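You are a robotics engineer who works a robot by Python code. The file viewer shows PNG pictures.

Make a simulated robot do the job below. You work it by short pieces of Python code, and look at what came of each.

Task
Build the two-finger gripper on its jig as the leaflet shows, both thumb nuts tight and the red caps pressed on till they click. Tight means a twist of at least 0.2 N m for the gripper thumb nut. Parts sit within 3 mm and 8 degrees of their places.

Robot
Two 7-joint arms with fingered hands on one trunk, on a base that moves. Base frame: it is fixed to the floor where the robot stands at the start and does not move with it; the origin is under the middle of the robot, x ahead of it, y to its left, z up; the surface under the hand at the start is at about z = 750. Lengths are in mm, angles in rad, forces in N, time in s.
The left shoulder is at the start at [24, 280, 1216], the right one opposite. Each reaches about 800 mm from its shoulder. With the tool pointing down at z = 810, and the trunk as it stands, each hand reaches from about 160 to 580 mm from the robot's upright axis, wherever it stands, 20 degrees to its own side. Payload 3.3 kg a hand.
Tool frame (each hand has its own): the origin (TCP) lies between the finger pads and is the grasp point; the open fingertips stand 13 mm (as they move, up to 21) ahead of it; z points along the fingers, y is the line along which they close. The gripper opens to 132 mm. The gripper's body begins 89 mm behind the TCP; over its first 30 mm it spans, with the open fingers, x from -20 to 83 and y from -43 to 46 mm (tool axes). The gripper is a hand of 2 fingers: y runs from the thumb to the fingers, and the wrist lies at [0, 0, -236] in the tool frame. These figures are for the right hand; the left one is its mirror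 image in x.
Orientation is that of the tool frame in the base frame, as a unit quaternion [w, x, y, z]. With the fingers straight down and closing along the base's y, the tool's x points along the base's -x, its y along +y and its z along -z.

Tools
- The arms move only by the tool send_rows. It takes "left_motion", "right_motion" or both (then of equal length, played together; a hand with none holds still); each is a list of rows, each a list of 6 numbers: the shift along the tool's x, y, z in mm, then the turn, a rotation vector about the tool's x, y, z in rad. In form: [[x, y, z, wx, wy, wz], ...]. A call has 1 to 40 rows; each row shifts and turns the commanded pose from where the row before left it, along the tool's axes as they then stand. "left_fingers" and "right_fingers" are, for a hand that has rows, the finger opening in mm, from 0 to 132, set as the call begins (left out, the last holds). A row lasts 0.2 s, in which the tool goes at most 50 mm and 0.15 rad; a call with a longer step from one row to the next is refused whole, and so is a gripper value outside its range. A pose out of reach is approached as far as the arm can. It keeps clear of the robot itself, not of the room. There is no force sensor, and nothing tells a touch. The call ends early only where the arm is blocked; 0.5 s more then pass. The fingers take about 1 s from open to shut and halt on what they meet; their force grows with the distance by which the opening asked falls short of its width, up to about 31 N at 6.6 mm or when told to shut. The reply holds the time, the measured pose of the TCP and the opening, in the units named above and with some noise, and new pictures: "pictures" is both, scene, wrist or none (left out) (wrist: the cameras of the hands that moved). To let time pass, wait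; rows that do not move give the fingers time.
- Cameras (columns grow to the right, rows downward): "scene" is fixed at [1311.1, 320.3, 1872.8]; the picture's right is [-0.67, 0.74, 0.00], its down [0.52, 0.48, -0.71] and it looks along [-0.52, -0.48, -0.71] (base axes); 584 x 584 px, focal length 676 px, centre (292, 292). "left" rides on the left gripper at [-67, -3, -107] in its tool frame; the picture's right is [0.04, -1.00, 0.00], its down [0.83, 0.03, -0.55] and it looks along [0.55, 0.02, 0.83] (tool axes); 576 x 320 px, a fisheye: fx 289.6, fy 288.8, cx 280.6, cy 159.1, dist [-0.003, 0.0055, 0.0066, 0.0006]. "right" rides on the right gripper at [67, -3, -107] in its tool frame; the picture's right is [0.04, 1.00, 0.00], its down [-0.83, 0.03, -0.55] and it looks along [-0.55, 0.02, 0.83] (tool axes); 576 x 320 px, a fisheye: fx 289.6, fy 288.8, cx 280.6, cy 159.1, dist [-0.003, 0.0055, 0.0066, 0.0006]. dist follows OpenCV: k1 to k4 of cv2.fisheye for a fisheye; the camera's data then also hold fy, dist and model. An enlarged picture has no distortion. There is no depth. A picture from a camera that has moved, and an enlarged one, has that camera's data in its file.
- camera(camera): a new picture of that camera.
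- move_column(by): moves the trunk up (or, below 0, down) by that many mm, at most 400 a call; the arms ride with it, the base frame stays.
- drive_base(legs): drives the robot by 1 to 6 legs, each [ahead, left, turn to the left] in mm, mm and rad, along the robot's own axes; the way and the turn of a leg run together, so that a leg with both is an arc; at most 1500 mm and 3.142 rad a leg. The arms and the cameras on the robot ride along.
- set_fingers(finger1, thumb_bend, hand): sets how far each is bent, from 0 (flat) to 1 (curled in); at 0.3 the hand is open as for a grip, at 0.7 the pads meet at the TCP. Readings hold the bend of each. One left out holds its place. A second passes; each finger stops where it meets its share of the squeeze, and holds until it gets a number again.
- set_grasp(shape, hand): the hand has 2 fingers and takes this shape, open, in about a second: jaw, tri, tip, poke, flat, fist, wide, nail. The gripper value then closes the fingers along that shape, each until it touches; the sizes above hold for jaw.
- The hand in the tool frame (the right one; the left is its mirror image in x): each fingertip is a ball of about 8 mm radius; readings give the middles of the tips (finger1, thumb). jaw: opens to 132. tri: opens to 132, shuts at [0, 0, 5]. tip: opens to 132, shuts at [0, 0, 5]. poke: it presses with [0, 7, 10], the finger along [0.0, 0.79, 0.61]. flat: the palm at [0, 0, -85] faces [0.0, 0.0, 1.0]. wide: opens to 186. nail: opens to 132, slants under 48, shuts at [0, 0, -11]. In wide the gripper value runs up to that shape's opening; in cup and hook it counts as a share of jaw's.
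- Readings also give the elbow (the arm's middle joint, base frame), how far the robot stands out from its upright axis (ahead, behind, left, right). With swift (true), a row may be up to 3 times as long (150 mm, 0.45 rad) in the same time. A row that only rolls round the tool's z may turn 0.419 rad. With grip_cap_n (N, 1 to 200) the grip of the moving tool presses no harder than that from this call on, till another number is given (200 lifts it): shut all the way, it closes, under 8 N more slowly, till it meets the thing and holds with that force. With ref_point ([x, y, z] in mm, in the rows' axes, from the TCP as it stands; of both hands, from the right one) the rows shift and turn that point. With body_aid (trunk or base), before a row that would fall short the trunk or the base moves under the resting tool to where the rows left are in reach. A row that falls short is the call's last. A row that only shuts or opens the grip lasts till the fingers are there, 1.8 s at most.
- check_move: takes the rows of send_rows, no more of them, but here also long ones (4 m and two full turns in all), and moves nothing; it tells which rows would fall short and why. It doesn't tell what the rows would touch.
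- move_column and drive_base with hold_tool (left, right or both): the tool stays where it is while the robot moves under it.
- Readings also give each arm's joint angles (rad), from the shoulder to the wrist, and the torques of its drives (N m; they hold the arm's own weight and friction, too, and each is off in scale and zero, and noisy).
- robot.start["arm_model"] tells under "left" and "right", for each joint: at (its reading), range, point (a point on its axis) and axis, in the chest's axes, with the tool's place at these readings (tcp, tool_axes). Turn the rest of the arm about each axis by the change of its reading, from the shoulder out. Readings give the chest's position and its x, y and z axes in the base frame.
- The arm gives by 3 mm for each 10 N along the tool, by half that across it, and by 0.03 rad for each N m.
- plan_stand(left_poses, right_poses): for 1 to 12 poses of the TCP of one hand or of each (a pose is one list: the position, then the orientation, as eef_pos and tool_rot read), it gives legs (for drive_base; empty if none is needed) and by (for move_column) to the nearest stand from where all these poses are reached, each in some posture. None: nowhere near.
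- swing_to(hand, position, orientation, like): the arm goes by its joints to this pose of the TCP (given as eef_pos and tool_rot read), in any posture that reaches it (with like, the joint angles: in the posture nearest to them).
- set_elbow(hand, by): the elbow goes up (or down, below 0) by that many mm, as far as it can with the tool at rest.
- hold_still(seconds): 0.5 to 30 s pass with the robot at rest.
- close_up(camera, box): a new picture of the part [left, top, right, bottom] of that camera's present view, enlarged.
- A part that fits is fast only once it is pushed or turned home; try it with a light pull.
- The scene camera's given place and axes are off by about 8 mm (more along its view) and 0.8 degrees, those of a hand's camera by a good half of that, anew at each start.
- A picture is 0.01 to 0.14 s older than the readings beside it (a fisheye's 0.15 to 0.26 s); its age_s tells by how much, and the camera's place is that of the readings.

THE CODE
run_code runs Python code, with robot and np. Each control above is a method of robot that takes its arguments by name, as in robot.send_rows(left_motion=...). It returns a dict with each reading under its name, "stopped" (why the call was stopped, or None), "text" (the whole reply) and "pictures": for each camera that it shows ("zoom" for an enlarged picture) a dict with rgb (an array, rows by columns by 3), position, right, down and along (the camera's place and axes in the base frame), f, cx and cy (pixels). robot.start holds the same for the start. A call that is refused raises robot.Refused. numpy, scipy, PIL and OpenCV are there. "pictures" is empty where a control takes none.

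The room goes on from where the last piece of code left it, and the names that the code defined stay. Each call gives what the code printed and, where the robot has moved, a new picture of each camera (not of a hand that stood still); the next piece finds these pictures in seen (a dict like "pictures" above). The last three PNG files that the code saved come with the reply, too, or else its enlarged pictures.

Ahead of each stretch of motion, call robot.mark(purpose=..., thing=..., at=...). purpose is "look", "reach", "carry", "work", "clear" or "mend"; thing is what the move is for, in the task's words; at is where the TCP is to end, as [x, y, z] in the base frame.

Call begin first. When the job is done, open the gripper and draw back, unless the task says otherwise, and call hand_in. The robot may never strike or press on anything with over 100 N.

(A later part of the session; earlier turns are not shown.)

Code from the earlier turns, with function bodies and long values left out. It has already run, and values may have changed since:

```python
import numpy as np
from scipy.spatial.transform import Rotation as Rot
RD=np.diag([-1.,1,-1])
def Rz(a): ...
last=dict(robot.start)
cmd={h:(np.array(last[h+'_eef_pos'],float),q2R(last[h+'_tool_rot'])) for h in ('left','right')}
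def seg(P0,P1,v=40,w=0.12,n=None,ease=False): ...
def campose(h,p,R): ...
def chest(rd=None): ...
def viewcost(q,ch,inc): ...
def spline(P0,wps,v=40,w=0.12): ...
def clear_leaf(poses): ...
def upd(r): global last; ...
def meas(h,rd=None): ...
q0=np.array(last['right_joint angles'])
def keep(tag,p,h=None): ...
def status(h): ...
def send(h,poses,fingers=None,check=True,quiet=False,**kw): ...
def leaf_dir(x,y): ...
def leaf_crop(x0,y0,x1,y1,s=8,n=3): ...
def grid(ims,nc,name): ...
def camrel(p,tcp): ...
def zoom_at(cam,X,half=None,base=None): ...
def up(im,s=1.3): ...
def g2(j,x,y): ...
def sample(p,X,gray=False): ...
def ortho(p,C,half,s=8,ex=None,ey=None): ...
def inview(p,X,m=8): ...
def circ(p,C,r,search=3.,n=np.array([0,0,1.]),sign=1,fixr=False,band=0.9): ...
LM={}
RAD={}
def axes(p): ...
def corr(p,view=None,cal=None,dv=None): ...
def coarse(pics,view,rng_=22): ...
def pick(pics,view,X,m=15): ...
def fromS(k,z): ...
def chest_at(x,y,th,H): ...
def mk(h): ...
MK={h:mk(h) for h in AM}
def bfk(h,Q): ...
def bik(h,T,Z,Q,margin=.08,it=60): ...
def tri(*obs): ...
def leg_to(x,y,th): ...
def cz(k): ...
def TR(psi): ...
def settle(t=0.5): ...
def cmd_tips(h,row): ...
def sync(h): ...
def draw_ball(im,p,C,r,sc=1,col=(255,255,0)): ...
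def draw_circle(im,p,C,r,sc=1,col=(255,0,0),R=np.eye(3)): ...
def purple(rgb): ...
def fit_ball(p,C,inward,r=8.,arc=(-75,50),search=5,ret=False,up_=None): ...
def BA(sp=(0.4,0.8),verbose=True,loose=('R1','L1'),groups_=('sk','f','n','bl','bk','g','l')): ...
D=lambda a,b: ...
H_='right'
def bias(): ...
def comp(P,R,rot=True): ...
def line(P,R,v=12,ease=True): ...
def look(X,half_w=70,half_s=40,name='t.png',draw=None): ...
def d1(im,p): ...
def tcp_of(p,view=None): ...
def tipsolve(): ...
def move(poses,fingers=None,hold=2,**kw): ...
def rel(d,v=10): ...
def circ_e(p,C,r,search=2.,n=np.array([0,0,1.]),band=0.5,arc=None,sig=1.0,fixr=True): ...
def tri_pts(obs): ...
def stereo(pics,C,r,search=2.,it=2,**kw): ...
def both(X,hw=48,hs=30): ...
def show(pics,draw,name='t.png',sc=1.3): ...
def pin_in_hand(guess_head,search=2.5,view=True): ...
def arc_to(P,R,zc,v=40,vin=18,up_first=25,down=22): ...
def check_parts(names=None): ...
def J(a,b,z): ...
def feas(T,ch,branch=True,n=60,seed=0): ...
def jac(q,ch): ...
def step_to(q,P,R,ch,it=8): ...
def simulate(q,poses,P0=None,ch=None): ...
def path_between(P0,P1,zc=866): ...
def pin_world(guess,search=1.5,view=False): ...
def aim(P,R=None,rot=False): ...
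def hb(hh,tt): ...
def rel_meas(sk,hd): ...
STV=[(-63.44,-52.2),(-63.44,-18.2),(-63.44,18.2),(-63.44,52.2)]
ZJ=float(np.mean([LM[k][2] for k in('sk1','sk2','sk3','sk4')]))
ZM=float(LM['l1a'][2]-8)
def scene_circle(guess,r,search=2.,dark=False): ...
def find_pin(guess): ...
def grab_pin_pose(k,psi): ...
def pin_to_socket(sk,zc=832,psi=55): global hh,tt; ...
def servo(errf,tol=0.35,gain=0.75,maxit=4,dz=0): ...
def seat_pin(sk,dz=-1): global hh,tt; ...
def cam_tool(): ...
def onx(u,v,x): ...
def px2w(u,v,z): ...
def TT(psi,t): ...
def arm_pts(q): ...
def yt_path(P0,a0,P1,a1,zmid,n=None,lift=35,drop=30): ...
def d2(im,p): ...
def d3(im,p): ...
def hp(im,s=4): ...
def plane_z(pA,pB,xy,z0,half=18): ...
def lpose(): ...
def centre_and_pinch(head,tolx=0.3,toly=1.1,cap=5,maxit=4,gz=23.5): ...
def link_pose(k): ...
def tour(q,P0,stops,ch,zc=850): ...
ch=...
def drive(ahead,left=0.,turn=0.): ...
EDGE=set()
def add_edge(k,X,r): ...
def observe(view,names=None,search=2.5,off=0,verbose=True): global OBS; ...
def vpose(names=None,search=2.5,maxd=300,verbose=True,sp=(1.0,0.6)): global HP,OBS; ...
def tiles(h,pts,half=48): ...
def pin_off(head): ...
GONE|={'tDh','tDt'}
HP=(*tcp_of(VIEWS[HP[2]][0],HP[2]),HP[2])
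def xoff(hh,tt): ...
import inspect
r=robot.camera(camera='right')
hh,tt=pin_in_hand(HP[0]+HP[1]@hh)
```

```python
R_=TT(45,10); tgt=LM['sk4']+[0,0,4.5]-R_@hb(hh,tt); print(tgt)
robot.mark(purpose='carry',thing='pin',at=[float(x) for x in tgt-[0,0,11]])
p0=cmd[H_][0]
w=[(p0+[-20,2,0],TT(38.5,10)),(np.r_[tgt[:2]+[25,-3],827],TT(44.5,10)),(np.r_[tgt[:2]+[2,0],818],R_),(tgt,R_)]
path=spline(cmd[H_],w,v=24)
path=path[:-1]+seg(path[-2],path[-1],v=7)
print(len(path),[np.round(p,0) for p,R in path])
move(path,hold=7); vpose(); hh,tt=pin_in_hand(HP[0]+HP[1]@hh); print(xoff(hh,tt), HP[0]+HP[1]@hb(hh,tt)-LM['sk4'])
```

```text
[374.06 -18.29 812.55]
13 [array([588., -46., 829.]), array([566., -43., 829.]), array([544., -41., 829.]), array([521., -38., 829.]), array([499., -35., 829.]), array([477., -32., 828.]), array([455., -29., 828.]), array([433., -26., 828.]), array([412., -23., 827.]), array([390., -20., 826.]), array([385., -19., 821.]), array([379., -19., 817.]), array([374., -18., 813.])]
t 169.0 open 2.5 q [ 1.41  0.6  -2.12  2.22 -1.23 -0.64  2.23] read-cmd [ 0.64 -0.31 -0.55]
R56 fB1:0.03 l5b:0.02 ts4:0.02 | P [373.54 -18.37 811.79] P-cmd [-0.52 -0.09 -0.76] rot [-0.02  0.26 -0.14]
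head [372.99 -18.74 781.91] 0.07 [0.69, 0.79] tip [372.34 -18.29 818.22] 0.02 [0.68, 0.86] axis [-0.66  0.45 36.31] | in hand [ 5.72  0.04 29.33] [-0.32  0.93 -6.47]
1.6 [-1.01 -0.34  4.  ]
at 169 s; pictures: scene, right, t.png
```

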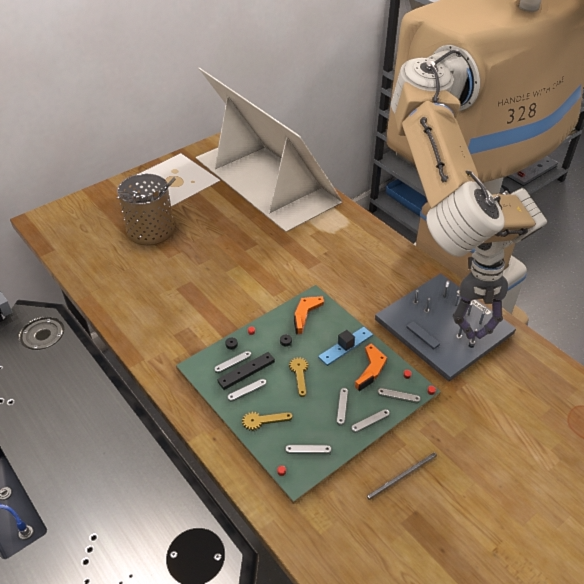

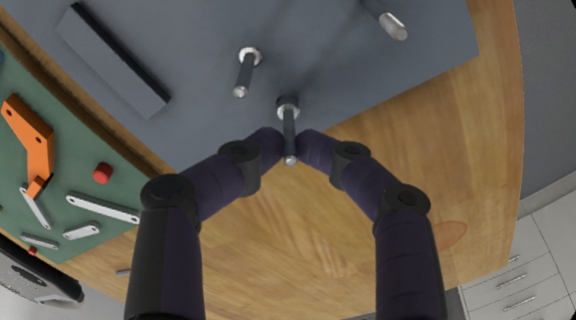

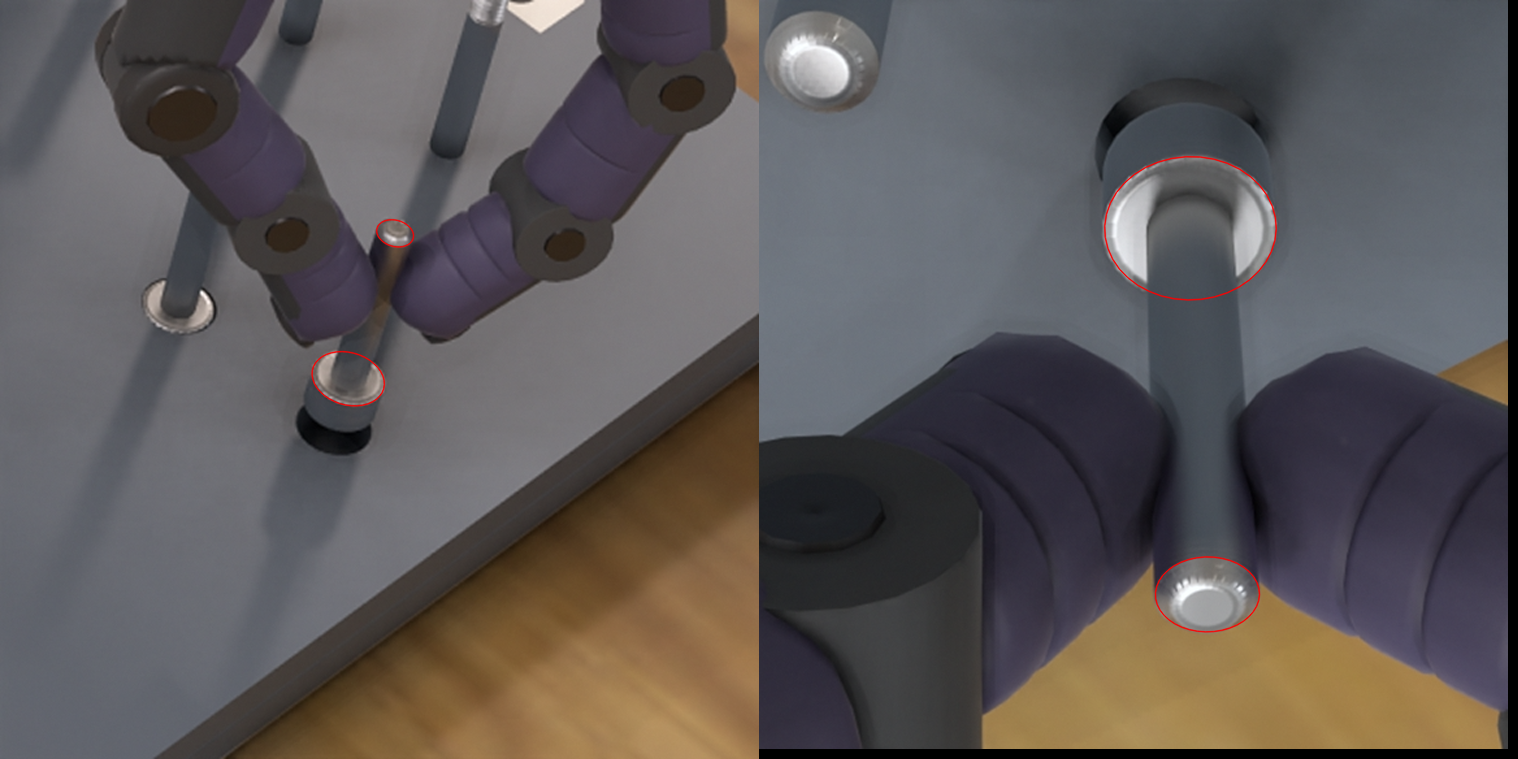

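```python
GONE.add('sk4')
hz=(HP[0]+HP[1]@hh)[2]
p0,R0=cmd[H_]; a=p0+[0.9,0.3,-1.5]; b=np.r_[a[:2],p0[2]+ZJ-0.2-hz-1.0]
move([(a,R0),(a+[0,0,-1],R0)]+seg((a+[0,0,-1],R0),(b,R0),v=2.5),hold=4); vpose()
h2,t2=pin_in_hand(HP[0]+HP[1]@hh,search=2.5); print((HP[0]+HP[1]@h2)-LM['sk4'],xoff(h2,t2))
```

```text
t 171.1 open 2.5 q [ 1.37  0.61 -2.12  2.18 -1.2  -0.67  2.17] read-cmd [ 0.94  0.19 -0.83]
R57 fB1:0.08 l5b:0.09 ts4:0.01 | P [375.35 -18.43 800.02] P-cmd [ 0.39 -0.45 -0.31] rot [ 0.02  0.2  -0.18]
head [374.32 -18.55 770.59] 0.03 [0.71, 0.88] tip [374.32 -18.66 806.67] 0.05 [0.72, 0.81] axis [-0.   -0.1  36.07] | in hand [ 5.85  0.56 28.86] [-0.26  0.59 -6.69]
[ 0.19 -0.06 -0.32] 1.73
at 171 s; pictures: scene, right, t.png
```

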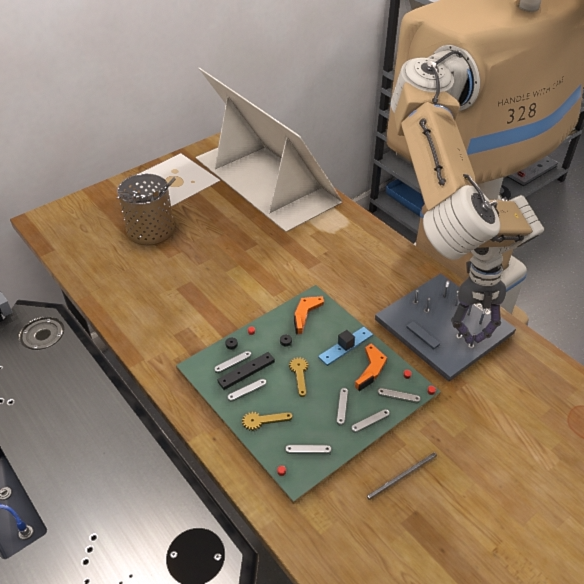

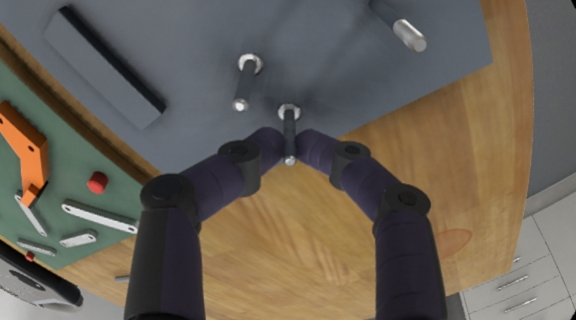

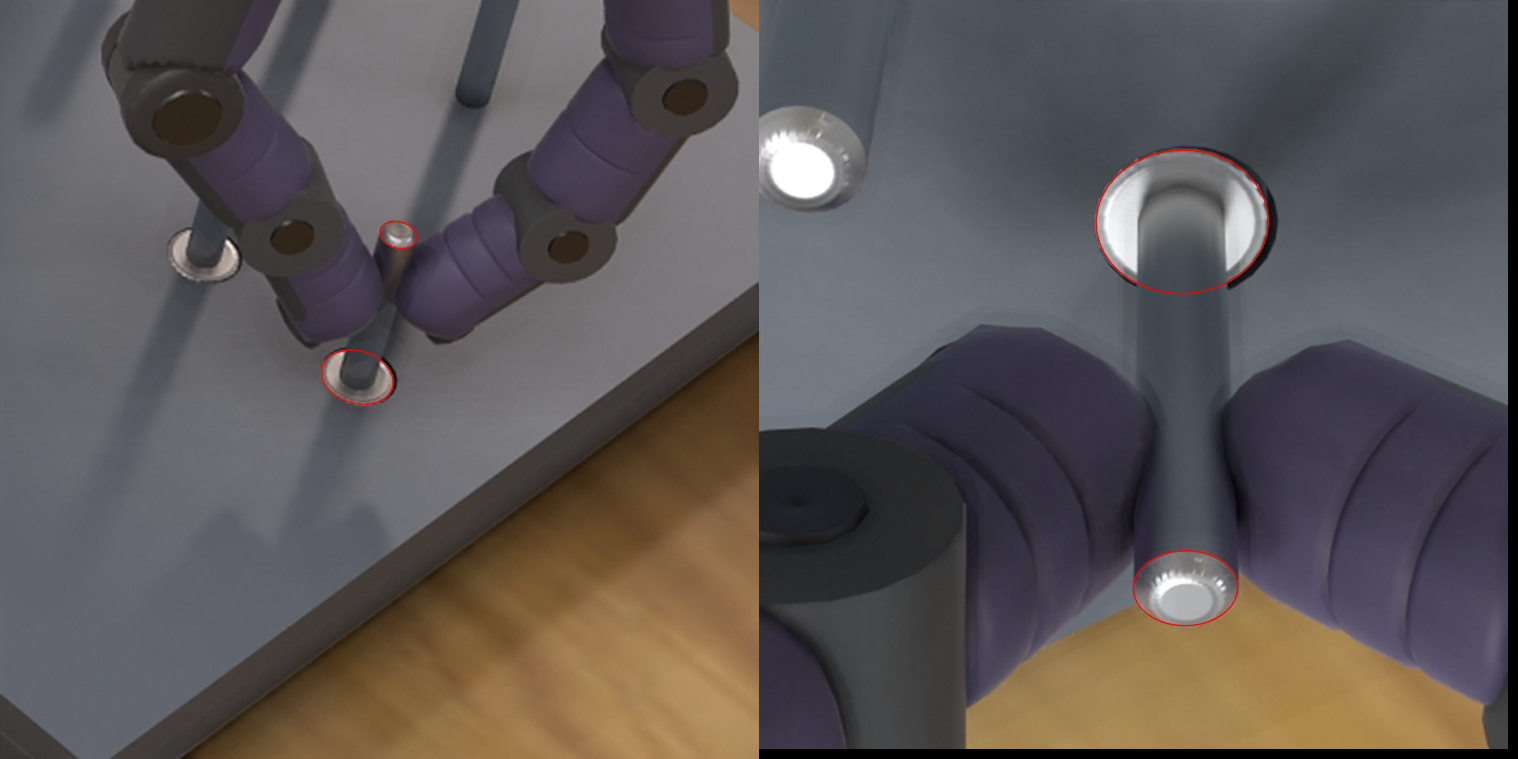

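```python
print({k:RAD[k] for k in RAD if k[0] in 'lt'}); print(EDGE); print(STV); print(GONE)
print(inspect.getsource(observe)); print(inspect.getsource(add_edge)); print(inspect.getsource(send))
SK=[LM['sk%d'%i] for i in (1,2,3,4)]
def pair(i):
    s=np.array(STV[i]); p=SK[i]; return s,p,np.degrees(np.arctan2(*(p-s)[[1,0]])),np.linalg.norm((p-s)[:2])
for i in range(4): print(pair(i))
q0=np.array(last['right_joint angles']); ch=chest()
def lp(k,z=ZM+12,flip=0):
    c,a=link_pose(k); return (np.r_[c[:2],z],TR(a+flip))
def jp(i,z,flip=0):
    s,p,a,_=pair(i); return (np.r_[(s+p)[:2]/2,z],TR(a+flip))
print(link_pose('l6'),link_pose('l4'))
tour(q0,cmd[H_],[('l6',lp('l6')),('LO',jp(3,ZJ+13)),('l4',lp('l4')),('LI',jp(2,ZJ+13))],ch,zc=860)
```

```text
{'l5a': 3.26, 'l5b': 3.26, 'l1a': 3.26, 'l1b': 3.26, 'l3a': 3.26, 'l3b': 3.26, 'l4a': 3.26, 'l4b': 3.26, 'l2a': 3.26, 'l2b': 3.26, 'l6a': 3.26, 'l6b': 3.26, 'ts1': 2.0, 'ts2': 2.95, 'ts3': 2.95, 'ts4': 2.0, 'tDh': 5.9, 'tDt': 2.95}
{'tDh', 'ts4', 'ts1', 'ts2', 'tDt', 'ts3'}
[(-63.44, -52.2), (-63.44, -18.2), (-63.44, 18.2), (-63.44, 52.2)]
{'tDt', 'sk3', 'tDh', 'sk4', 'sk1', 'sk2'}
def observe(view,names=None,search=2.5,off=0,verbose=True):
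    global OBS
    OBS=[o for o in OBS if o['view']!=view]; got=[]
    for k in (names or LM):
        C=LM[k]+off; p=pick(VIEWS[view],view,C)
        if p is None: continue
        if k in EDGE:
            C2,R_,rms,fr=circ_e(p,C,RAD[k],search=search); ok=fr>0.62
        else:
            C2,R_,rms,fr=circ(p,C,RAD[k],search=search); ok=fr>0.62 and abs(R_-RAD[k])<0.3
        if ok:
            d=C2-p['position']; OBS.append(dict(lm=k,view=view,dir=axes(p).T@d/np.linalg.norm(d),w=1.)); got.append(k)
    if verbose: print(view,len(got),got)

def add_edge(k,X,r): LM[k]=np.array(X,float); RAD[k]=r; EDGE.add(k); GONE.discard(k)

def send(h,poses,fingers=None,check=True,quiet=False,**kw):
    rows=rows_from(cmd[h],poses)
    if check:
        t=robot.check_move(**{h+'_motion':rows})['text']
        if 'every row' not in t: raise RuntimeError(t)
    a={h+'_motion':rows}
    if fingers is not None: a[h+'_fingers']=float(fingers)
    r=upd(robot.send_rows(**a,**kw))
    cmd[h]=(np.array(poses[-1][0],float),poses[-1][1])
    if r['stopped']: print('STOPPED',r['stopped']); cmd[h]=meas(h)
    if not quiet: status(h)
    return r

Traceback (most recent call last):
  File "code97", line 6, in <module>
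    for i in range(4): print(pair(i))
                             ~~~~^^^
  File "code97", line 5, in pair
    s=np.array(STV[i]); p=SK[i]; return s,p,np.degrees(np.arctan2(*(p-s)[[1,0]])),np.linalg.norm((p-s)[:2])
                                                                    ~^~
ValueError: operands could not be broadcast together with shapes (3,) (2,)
at 171 s; pictures: none, as the robot has not moved
```

```python
ST=[J(a,b,ZJ) for a,b in STV]; print(ST,[LM['ts%d'%i] for i in (1,2,3,4)])
def pair(i):
    s=ST[i]; p=SK[i]; return s,p,np.degrees(np.arctan2(*(p-s)[[1,0]])),np.linalg.norm((p-s)[:2])
for i in range(4): print(pair(i))
q0=np.array(last['right_joint angles']); ch=chest()
def lp(k,z=ZM+12,flip=0):
    c,a=link_pose(k); return (np.r_[c[:2],z],TR(a+flip))
def jp(i,z,flip=0):
    s,p,a,_=pair(i); return (np.r_[(s+p)[:2]/2,z],TR(a+flip))
print(link_pose('l6'),link_pose('l4'))
tour(q0,cmd[H_],[('l6',lp('l6')),('LO',jp(3,ZJ+13)),('l4',lp('l4')),('LI',jp(2,ZJ+13))],ch,zc=860)
print(MK['right'][5])
```

```text
[array([ 290.58, -140.96,  770.9 ]), array([ 295.88, -107.37,  770.9 ]), array([301.55, -71.42, 770.9 ]), array([306.85, -37.83, 770.9 ])] [array([ 290.58, -140.96,  820.9 ]), array([ 295.88, -107.37,  802.95]), array([301.55, -71.42, 802.95]), array([306.85, -37.83, 820.9 ])]
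(array([ 290.58, -140.96,  770.9 ]), array([ 348.64, -180.08,  770.89]), np.float64(-33.97392446065474), np.float64(70.0031042389555))
(array([ 295.88, -107.37,  770.9 ]), array([ 353.94, -146.48,  770.89]), np.float64(-33.96598036220964), np.float64(70.00400687417091))
(array([301.55, -71.42, 770.9 ]), array([368.82, -52.08, 770.91]), np.float64(16.039821923441792), np.float64(69.9958891849668))
(array([306.85, -37.83, 770.9 ]), array([374.13, -18.49, 770.91]), np.float64(16.040882285976025), np.float64(70.00094713702069))
(array([ 792.62, -108.22,  770.8 ]), np.float64(-48.29858709630608)) (array([664.67, -61.32, 770.8 ]), np.float64(-18.131148322115383))
     l6 [ 1.11  1.12 -2.15  0.58 -0.69  0.63  2.07] 0.0 0.17
     LO [ 1.34  0.6  -2.09  2.06 -1.06 -0.48  2.5 ] 0.0 0.21
     l4 [ 1.39  1.27 -2.19  1.39 -0.77  0.07  1.89] 0.0 0.22
     LI [ 1.31  0.6  -2.12  2.17 -1.08 -0.57  2.6 ] 0.0 0.11
[[-1.15  2.97]
 [-0.4   2.57]
 [-2.57  2.57]
 [ 0.03  2.51]
 [-1.47  1.47]
 [-2.01  2.01]
 [-3.    3.  ]]
at 171 s; pictures: none, as the robot has not moved
```

```python
robot.mark(purpose='clear',thing='pin',at=[float(x) for x in cmd[H_][0]+[0,0,30]])
p0,R0=cmd[H_]
move([(p0,R0)]*3+[(p0+[0,0,8],R0),(p0+[0,0,24],R0)],fingers=27,hold=0)
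G=lp('l6')
robot.mark(purpose='reach',thing='silver link',at=[float(x) for x in G[0]])
move(arc_to(G[0]+[0,0,16],G[1],852,v=45,up_first=10),hold=6); vpose(); print(last['right_fingertips'],last['right_opening'])
show(both(G[0],hw=110,hs=40),lambda im,p:[draw_circle(im,p,LM[k],3.26,1.) for k in('l6a','l6b')])
```

```text
t 173.4 open 27.0 q [ 1.43  0.61 -2.1   2.26 -1.27 -0.62  2.27] read-cmd [ 0.74 -1.71 -1.93]
t 178.7 open 27.1 q [ 1.22  1.2  -2.15  0.7  -0.78  0.54  2.02] read-cmd [1.58 0.92 0.28]
R58 bk1:0.04 bk2:0.03 bk3:0.02 gA1:0.05 gA2:0.04 l3a:0.04 l3b:0.03 l2a:0.17 gB1:0.06 l6a:0.10 l6b:0.07 | P [ 793.75 -106.44  790.51] P-cmd [ 1.13  1.77 -0.31] rot [-0.11  0.15  0.16]
[[0.0, 20.7, 4.6], [-0.2, -22.3, 4.6]] 27.1
at 179 s; pictures: scene, right, t.png
```

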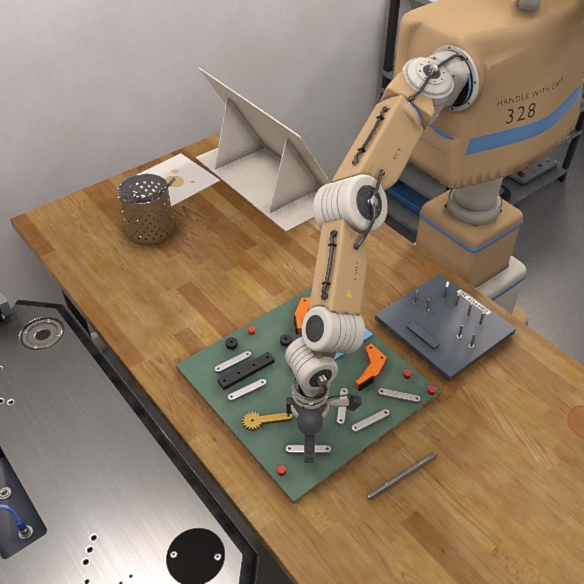

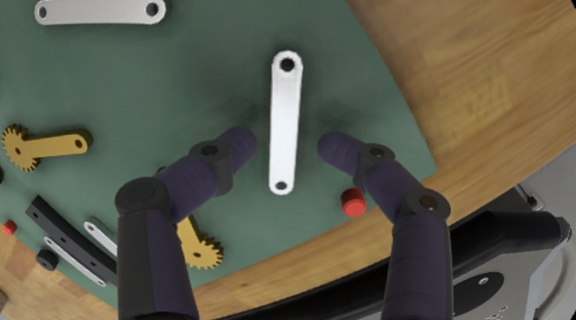

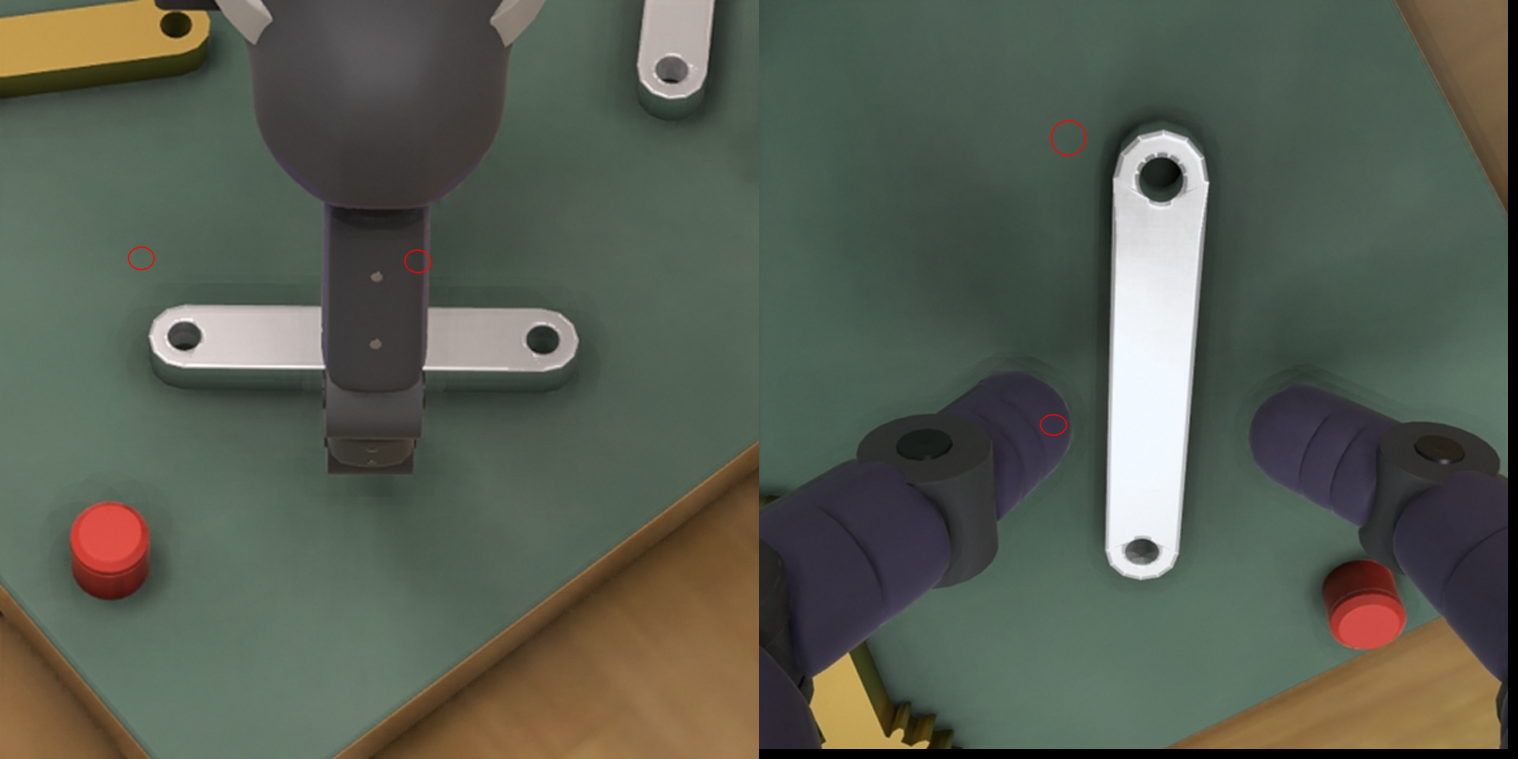

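```python
off=HP[0]-cmd[H_][0]
move(seg(cmd[H_],(G[0]-off*[.8,.8,1],G[1]),v=6),hold=5); vpose(); print(last['right_fingertips'],last['right_opening'], 'err',G[1].T@(HP[0]-G[0]))
show(both(G[0],hw=110,hs=40),lambda im,p:[draw_circle(im,p,LM[k],3.26,1.3) for k in('l6a','l6b')])
```

```text
t 180.5 open 27.8 q [ 1.13  1.16 -2.13  0.65 -0.72  0.58  2.05] read-cmd [-0.11  0.04  1.37]
R59 bk1:0.03 bk2:0.01 bk3:0.04 gA2:0.04 l3a:0.02 l3b:0.04 l2a:0.09 gB1:0.03 l6a:0.07 l6b:0.11 | P [ 792.8  -108.87  777.17] P-cmd [1.08 0.77 2.04] rot [-0.01  0.19  0.11]
[[-0.2, 21.9, 4.6], [-0.2, -22.3, 4.6]] 27.8 err [-0.61 -0.3  -2.35]
at 181 s; pictures: scene, right, t.png
```

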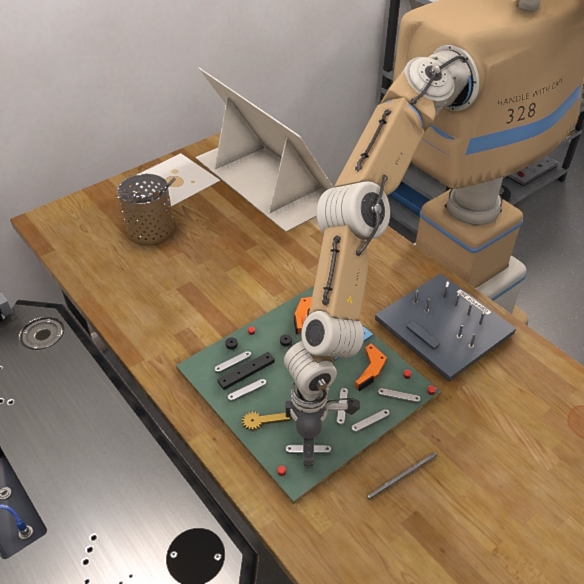

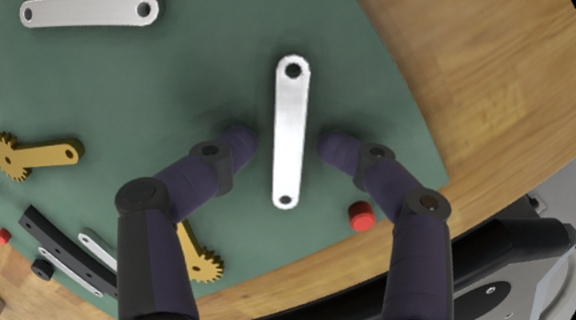

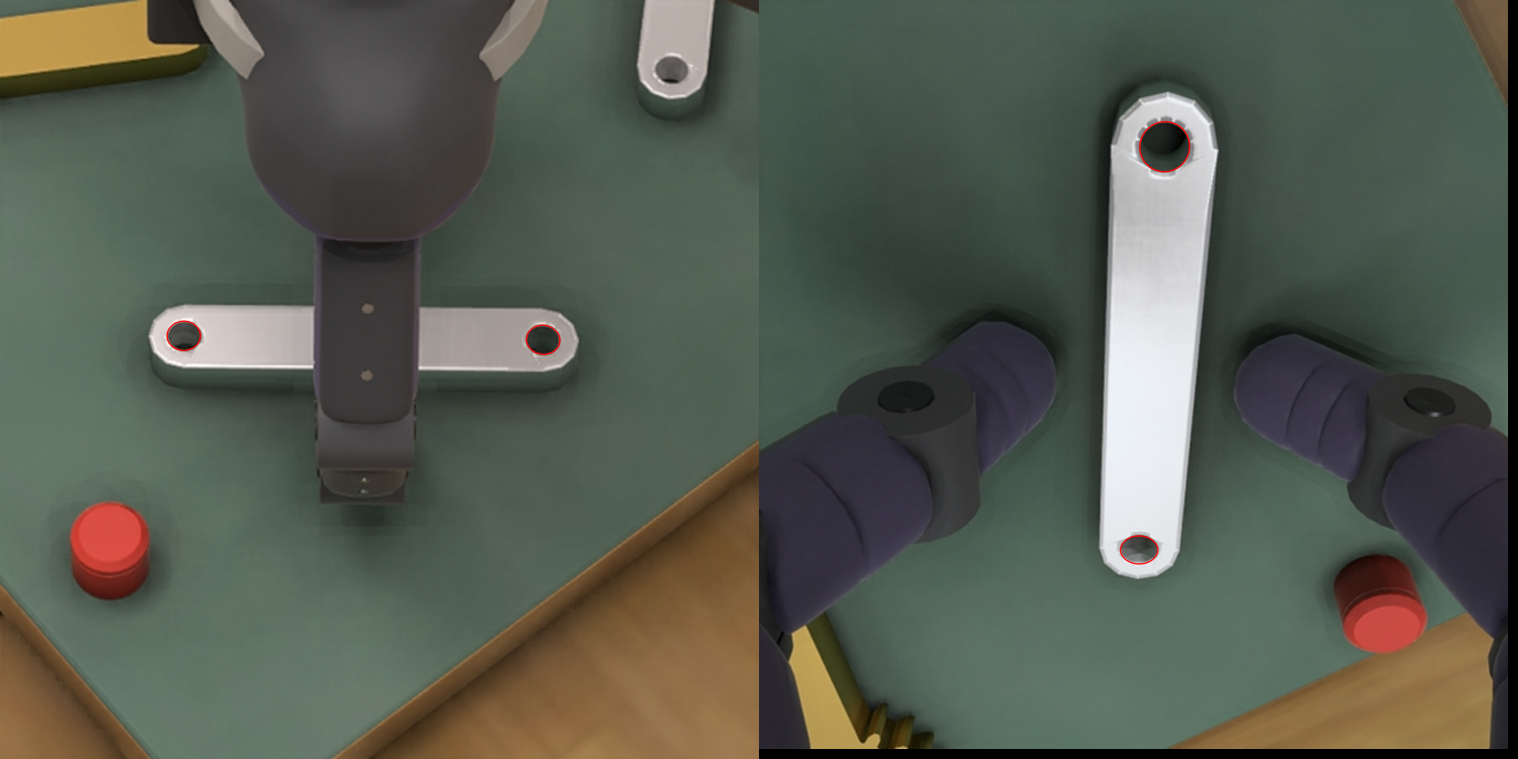

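```python
robot.mark(purpose='reach',thing='silver link',at=[float(x) for x in np.r_[G[0][:2],ZM-4.3]])
move(rel([0,0,25],v=13),hold=0)
r=upd(robot.set_grasp(shape='nail',hand='right')); print(last['right_fingertips'],last['right_opening'])
p0,R0=cmd[H_]; tg=np.r_[G[0][:2]-[1.0,0.9],ZM-4.3+6]
move([(p0,R0)]*3+seg((p0,R0),(tg,R0),v=8),fingers=24,hold=5); vpose(); print(last['right_fingertips'],last['right_opening'], 'err',G[1].T@(HP[0]-np.r_[G[0][:2],ZM-4.3]))
show(both(np.r_[G[0][:2],ZM+8],hw=130,hs=40),lambda im,p:[draw_circle(im,p,LM[k],3.26,1.3) for k in('l6a','l6b')])
```

```text
t 181.3 open 27.8 q [ 1.26  1.23 -2.12  0.75 -0.83  0.5   1.98] read-cmd [ 1.09  1.74 -0.73]
[[-0.8, 72.7, 4.6], [-0.4, -73.8, 4.4]] 122.3
t 187.1 open 23.6 q [ 1.06  1.12 -2.1   0.57 -0.69  0.61  2.06] read-cmd [ 0.68 -0.98 -0.42]
R60 bk1:0.03 bk2:0.01 bk3:0.01 gA2:0.01 l3b:0.01 l2a:0.16 gB1:0.04 l6a:0.08 l6b:0.09 | P [ 792.45 -108.54  764.5 ] P-cmd [ 0.84  0.57 -0.02] rot [-0.14  0.17  0.16]
[[-0.9, 20.0, -10.6], [-0.1, -19.9, -10.5]] 23.6 err [-0.14 -0.34 -5.98]
at 187 s; pictures: scene, right, t.png
```

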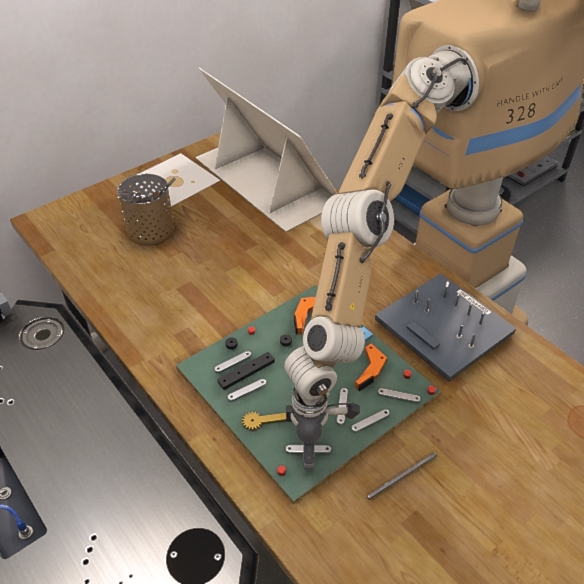

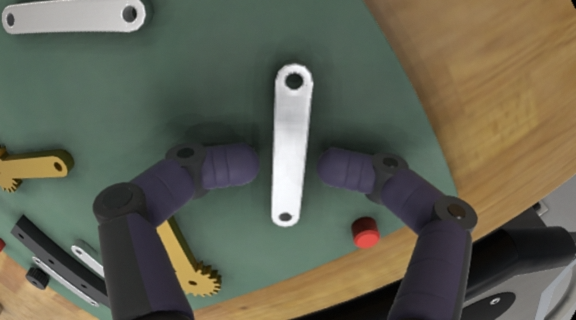

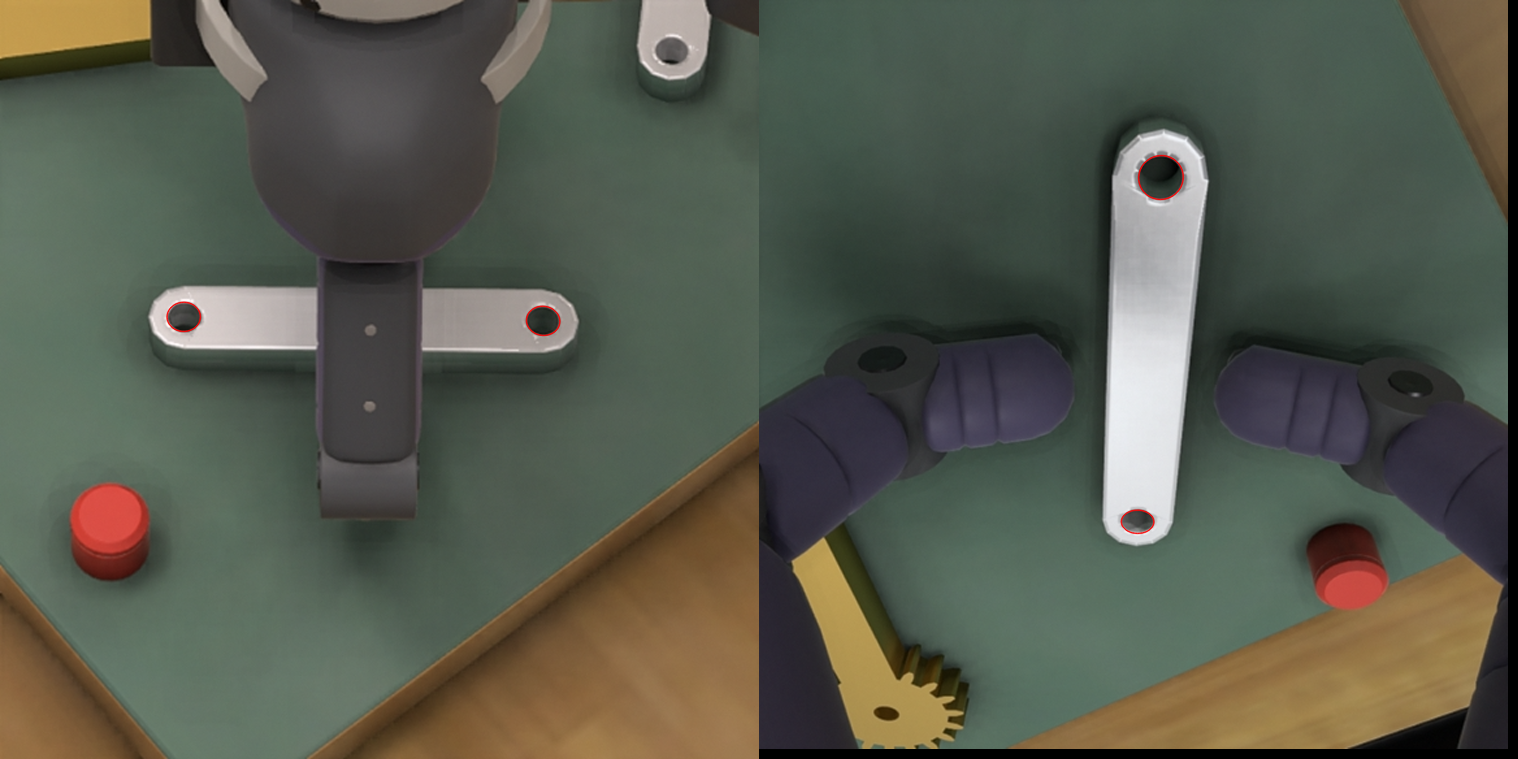

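```python
move(rel([0,0,-5.5],v=3),hold=2); vpose(); print(last['right_fingertips'])
move([cmd[H_]],fingers=0,hold=7,grip_cap_n=5); 
GONE|={'l6a','l6b'}
vpose(); print(last['right_fingertips'],last['right_opening'])
def holes_in_hand(A,B,search=2.,r=(3.26,3.26),view=True,hw=125,hs=36):
    """stereo of two hole rims (world guesses A,B); returns in-hand points"""
    out=[];allp=[]
    for X,rr in zip((A,B),r):
        pics=both(X); C,e,f=stereo(pics,X,rr,search); out.append(C); allp.append(pics); print('  hole',C,e,f)
    P,R,_=HP; a,b=[R.T@(C-P) for C in out]; print('  len %.2f'%np.linalg.norm(out[0]-out[1]),'in hand',a,b)
    if view: show(both((out[0]+out[1])/2,hw=hw,hs=hs),lambda im,p:[draw_circle(im,p,C,rr,1.3) for C,rr in zip(out,r)])
    return a,b
ha,hb_=holes_in_hand(LM['l6a'],LM['l6b'])
```

```text
t 188.0 open 24.0 q [ 1.03  1.09 -2.11  0.52 -0.66  0.65  2.08] read-cmd [ 0.28 -0.18  0.48]
R61 bk1:0.03 bk2:0.03 bk3:0.09 gA2:0.03 l3b:0.02 l2a:0.15 gB1:0.05 l6a:0.05 l6b:0.09 | P [ 792.89 -108.7   759.8 ] P-cmd [1.28 0.42 0.78] rot [-0.18  0.2   0.1 ]
[[-0.9, 20.0, -10.6], [-0.1, -19.9, -10.5]]
t 189.8 open 11.6 q [ 1.03  1.09 -2.11  0.53 -0.66  0.65  2.08] read-cmd [ 0.38  0.12 -0.02]
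R62 bk1:0.01 bk2:0.02 bk3:0.05 bk4:0.04 gA2:0.01 l3b:0.03 l2a:0.16 gB1:0.01 | P [ 793.07 -108.45  759.  ] P-cmd [ 1.45  0.67 -0.02] rot [-0.15  0.19  0.16]
[[0.3, 11.5, -11.5], [-0.4, -14.2, -12.4]] 11.6
  hole [768.8  -82.42 770.72] 0.02 [0.99, 1.0]
  hole [ 815.49 -134.62  770.82] 0.03 [0.96, 0.94]
  len 70.04 in hand [ 35.59  -0.76 -11.71] [-34.45  -0.82 -11.83]
at 190 s; pictures: scene, right, t.png
```

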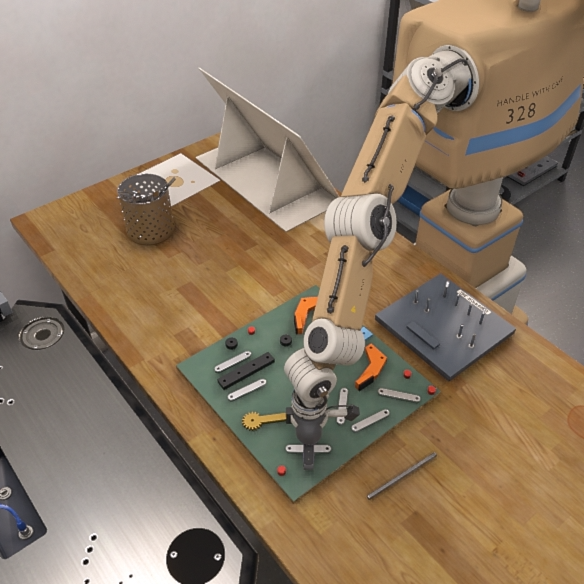

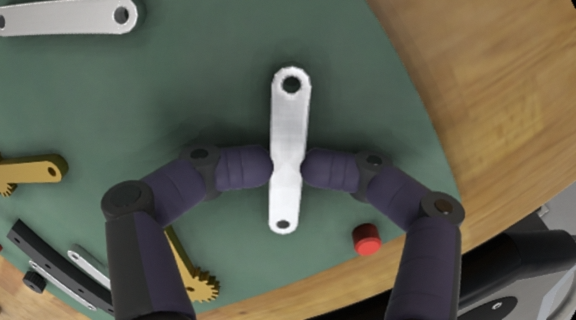

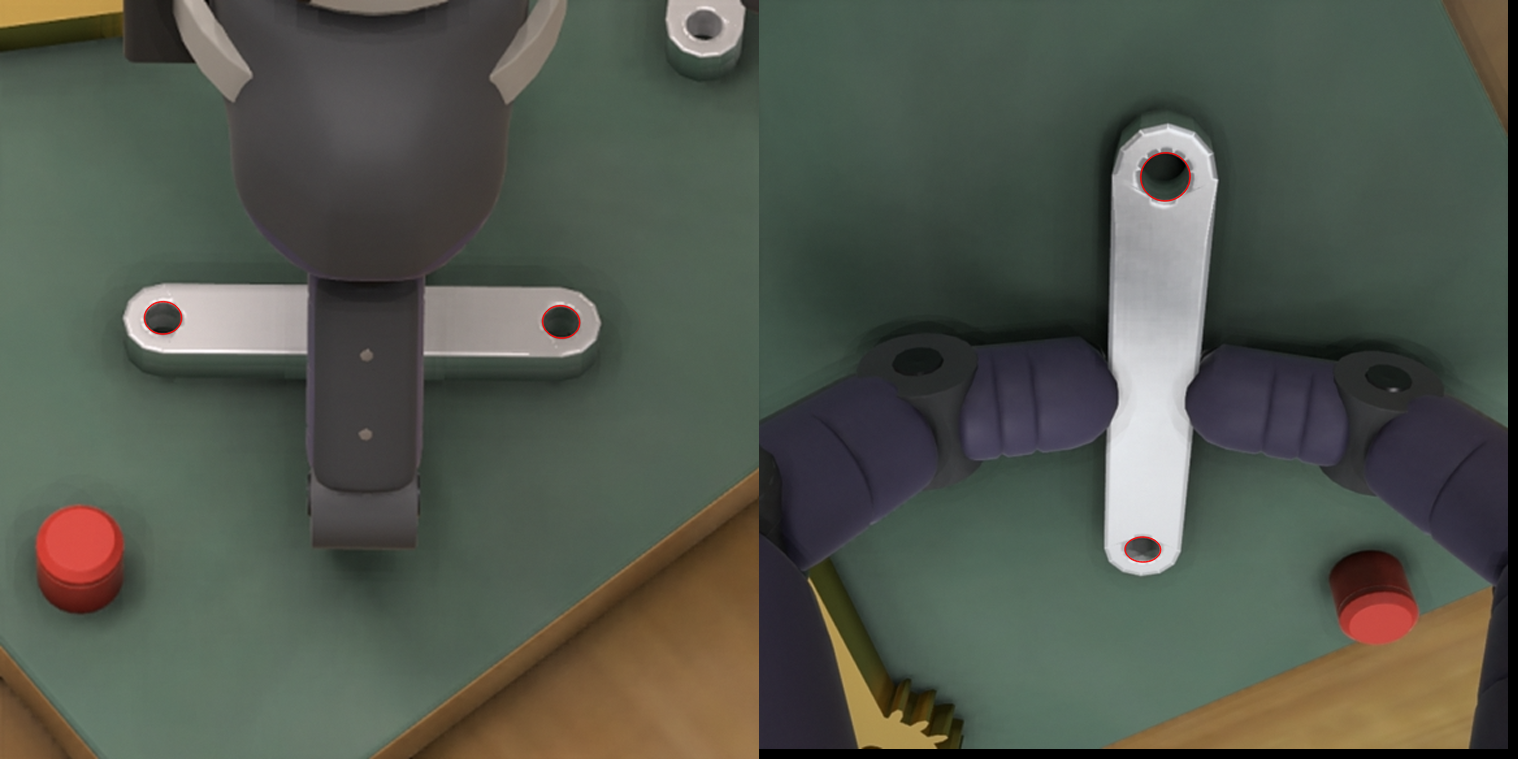

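```python
s,p,a,_=pair(3)
robot.mark(purpose='carry',thing='silver link',at=[float(x) for x in np.r_[(s+p)[:2]/2,ZJ-3.7]])
move(rel([0,0,32],v=8),hold=4); vpose(); print(last['right_fingertips'],last['right_opening'])
W=lambda x: HP[0]+HP[1]@x
ha,hb_=holes_in_hand(W(ha),W(hb_),search=2.5)
```

```text
t 191.5 open 11.4 q [ 1.19  1.21 -2.09  0.7  -0.81  0.52  1.99] read-cmd [ 1.98  1.12 -1.32]
R63 bk1:0.04 bk2:0.01 bk3:0.03 gA1:0.05 gA2:0.03 l3a:0.04 l3b:0.02 l2a:0.13 gB1:0.07 | P [ 792.27 -108.42  791.31] P-cmd [0.66 0.7  0.29] rot [-0.1   0.17  0.17]
[[-0.1, 12.7, -10.9], [-0.4, -14.2, -12.4]] 11.4
  hole [768.24 -82.3  802.54] 0.04 [1.0, 0.83]
  hole [ 815.   -134.51  802.78] 0.02 [1.0, 0.94]
  len 70.09 in hand [ 35.49  -0.5  -11.2 ] [-34.59  -0.53 -11.49]
at 192 s; pictures: scene, right, t.png
```

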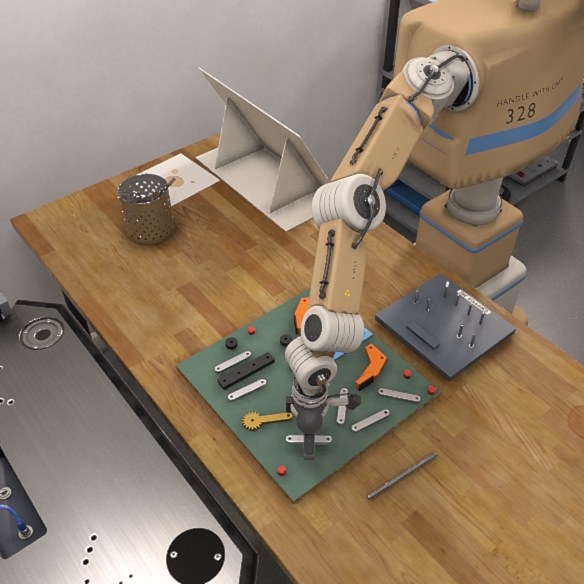

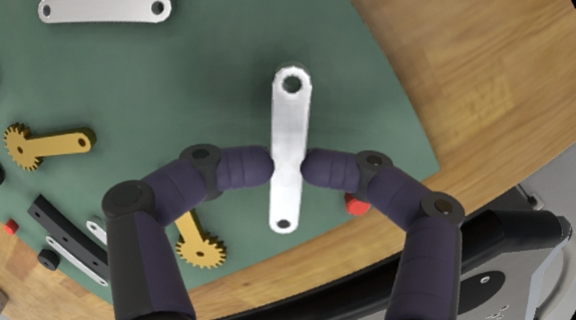

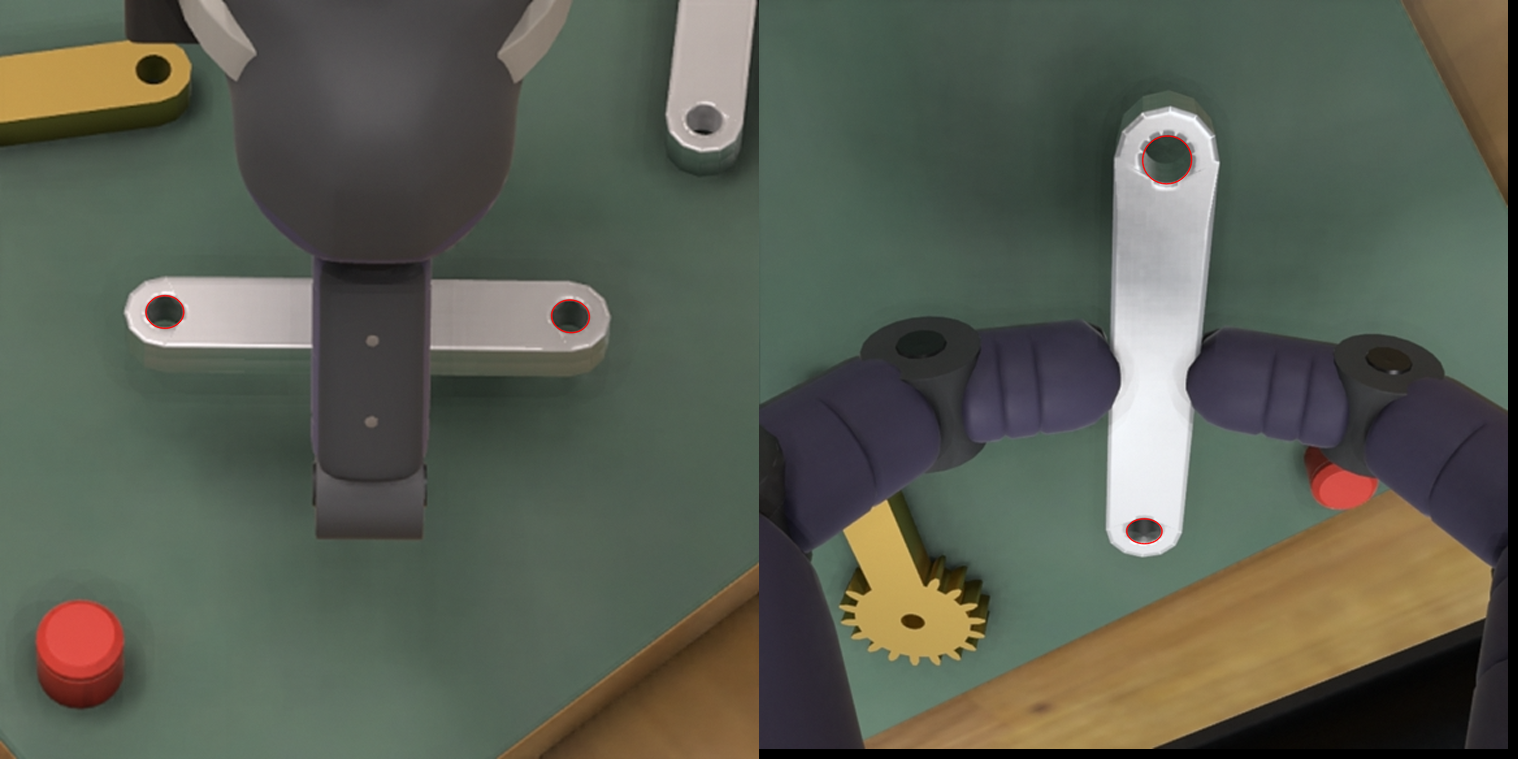

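```python
for i in range(4):
    C,fr=scene_circle(SK[i]+[0,0,35.85],2.95,1.5); print('pin',i+1,C-SK[i],fr); add_edge('tp%d'%(i+1),C,2.95)
for i in range(4):
    k='ts%d'%(i+1); C,fr=scene_circle(LM[k],RAD[k],1.5); print(k,C-LM[k],fr)
def fit_pose(Ha,Hb,Ta,Tb,ztop,lvl=1.0,R0=None):
    """tool pose that puts in-hand points Ha,Hb (top rims) over Ta,Tb with their mean height at ztop"""
    d=Hb-Ha; R=RD.copy() if R0 is None else R0.copy()
    v=R@d; t=(Tb-Ta).copy(); t[2]=0; t/=np.linalg.norm(t)
    vh=np.r_[v[:2],0]; vh/=np.linalg.norm(vh)
    ax=np.cross(v/np.linalg.norm(v),vh); R=Rot.from_rotvec(lvl*ax).as_matrix()@R
    ang=np.arctan2(np.cross(vh,t)[2],vh@t); R=Rz(np.degrees(ang))@R
    m=(Ta+Tb)/2; m=np.r_[m[:2],ztop]
    return m-R@((Ha+Hb)/2),R
s,p,a,_=pair(3); Ta,Tb=s,LM['tp4']
P_,R_=fit_pose(ha,hb_,Ta,Tb,ZJ+50+5+8); print(P_,R_)
path=arc_to(P_+[0,0,0.5],R_,842,v=36,vin=12,up_first=10,down=10); print(len(path))
move(path,hold=6); vpose(); ha,hb_=holes_in_hand(W(ha),W(hb_),search=2.5)
print('err',W(ha)-Ta,W(hb_)-Tb)
```

```text
pin 1 [-0.31  0.05 35.85] 0.6944444444444444
pin 2 [-0.    0.1  35.85] 0.8333333333333334
pin 3 [ 0.01 -0.08 35.85] 0.7916666666666666
pin 4 [ 0.28 -0.08 35.85] 0.7638888888888888
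ts1 [-0.1   0.02  0.  ] 0.7361111111111112
ts2 [0.12 0.04 0.  ] 0.7361111111111112
ts3 [0.11 0.11 0.  ] 0.6805555555555556
ts4 [-0.02  0.08  0.  ] 0.9444444444444444
[340.87 -27.59 822.55] [[-0.96 -0.27 -0.  ]
 [-0.27  0.96 -0.  ]
 [ 0.    0.   -1.  ]]
17
t 197.0 open 10.0 q [ 1.44  0.63 -2.04  2.21 -1.17 -0.41  2.64] read-cmd [1.53 1.09 0.15]
R64 ts3:0.03 tp1:0.02 tp2:0.04 | P [341.82 -27.01 824.07] P-cmd [0.95 0.58 1.02] rot [-0.03  0.23 -0.05]
  hole [307.75 -37.32 834.79] 0.1 [0.64, 0.9]
  hole [375.14 -18.04 834.49] 0.19 [0.5, 0.9]
  len 70.09 in hand [ 35.67  -0.59 -10.44] [-34.42  -0.49 -10.7 ]
err [ 0.9   0.51 63.89] [ 0.74  0.53 27.73]
at 197 s; pictures: scene, right, t.png
```

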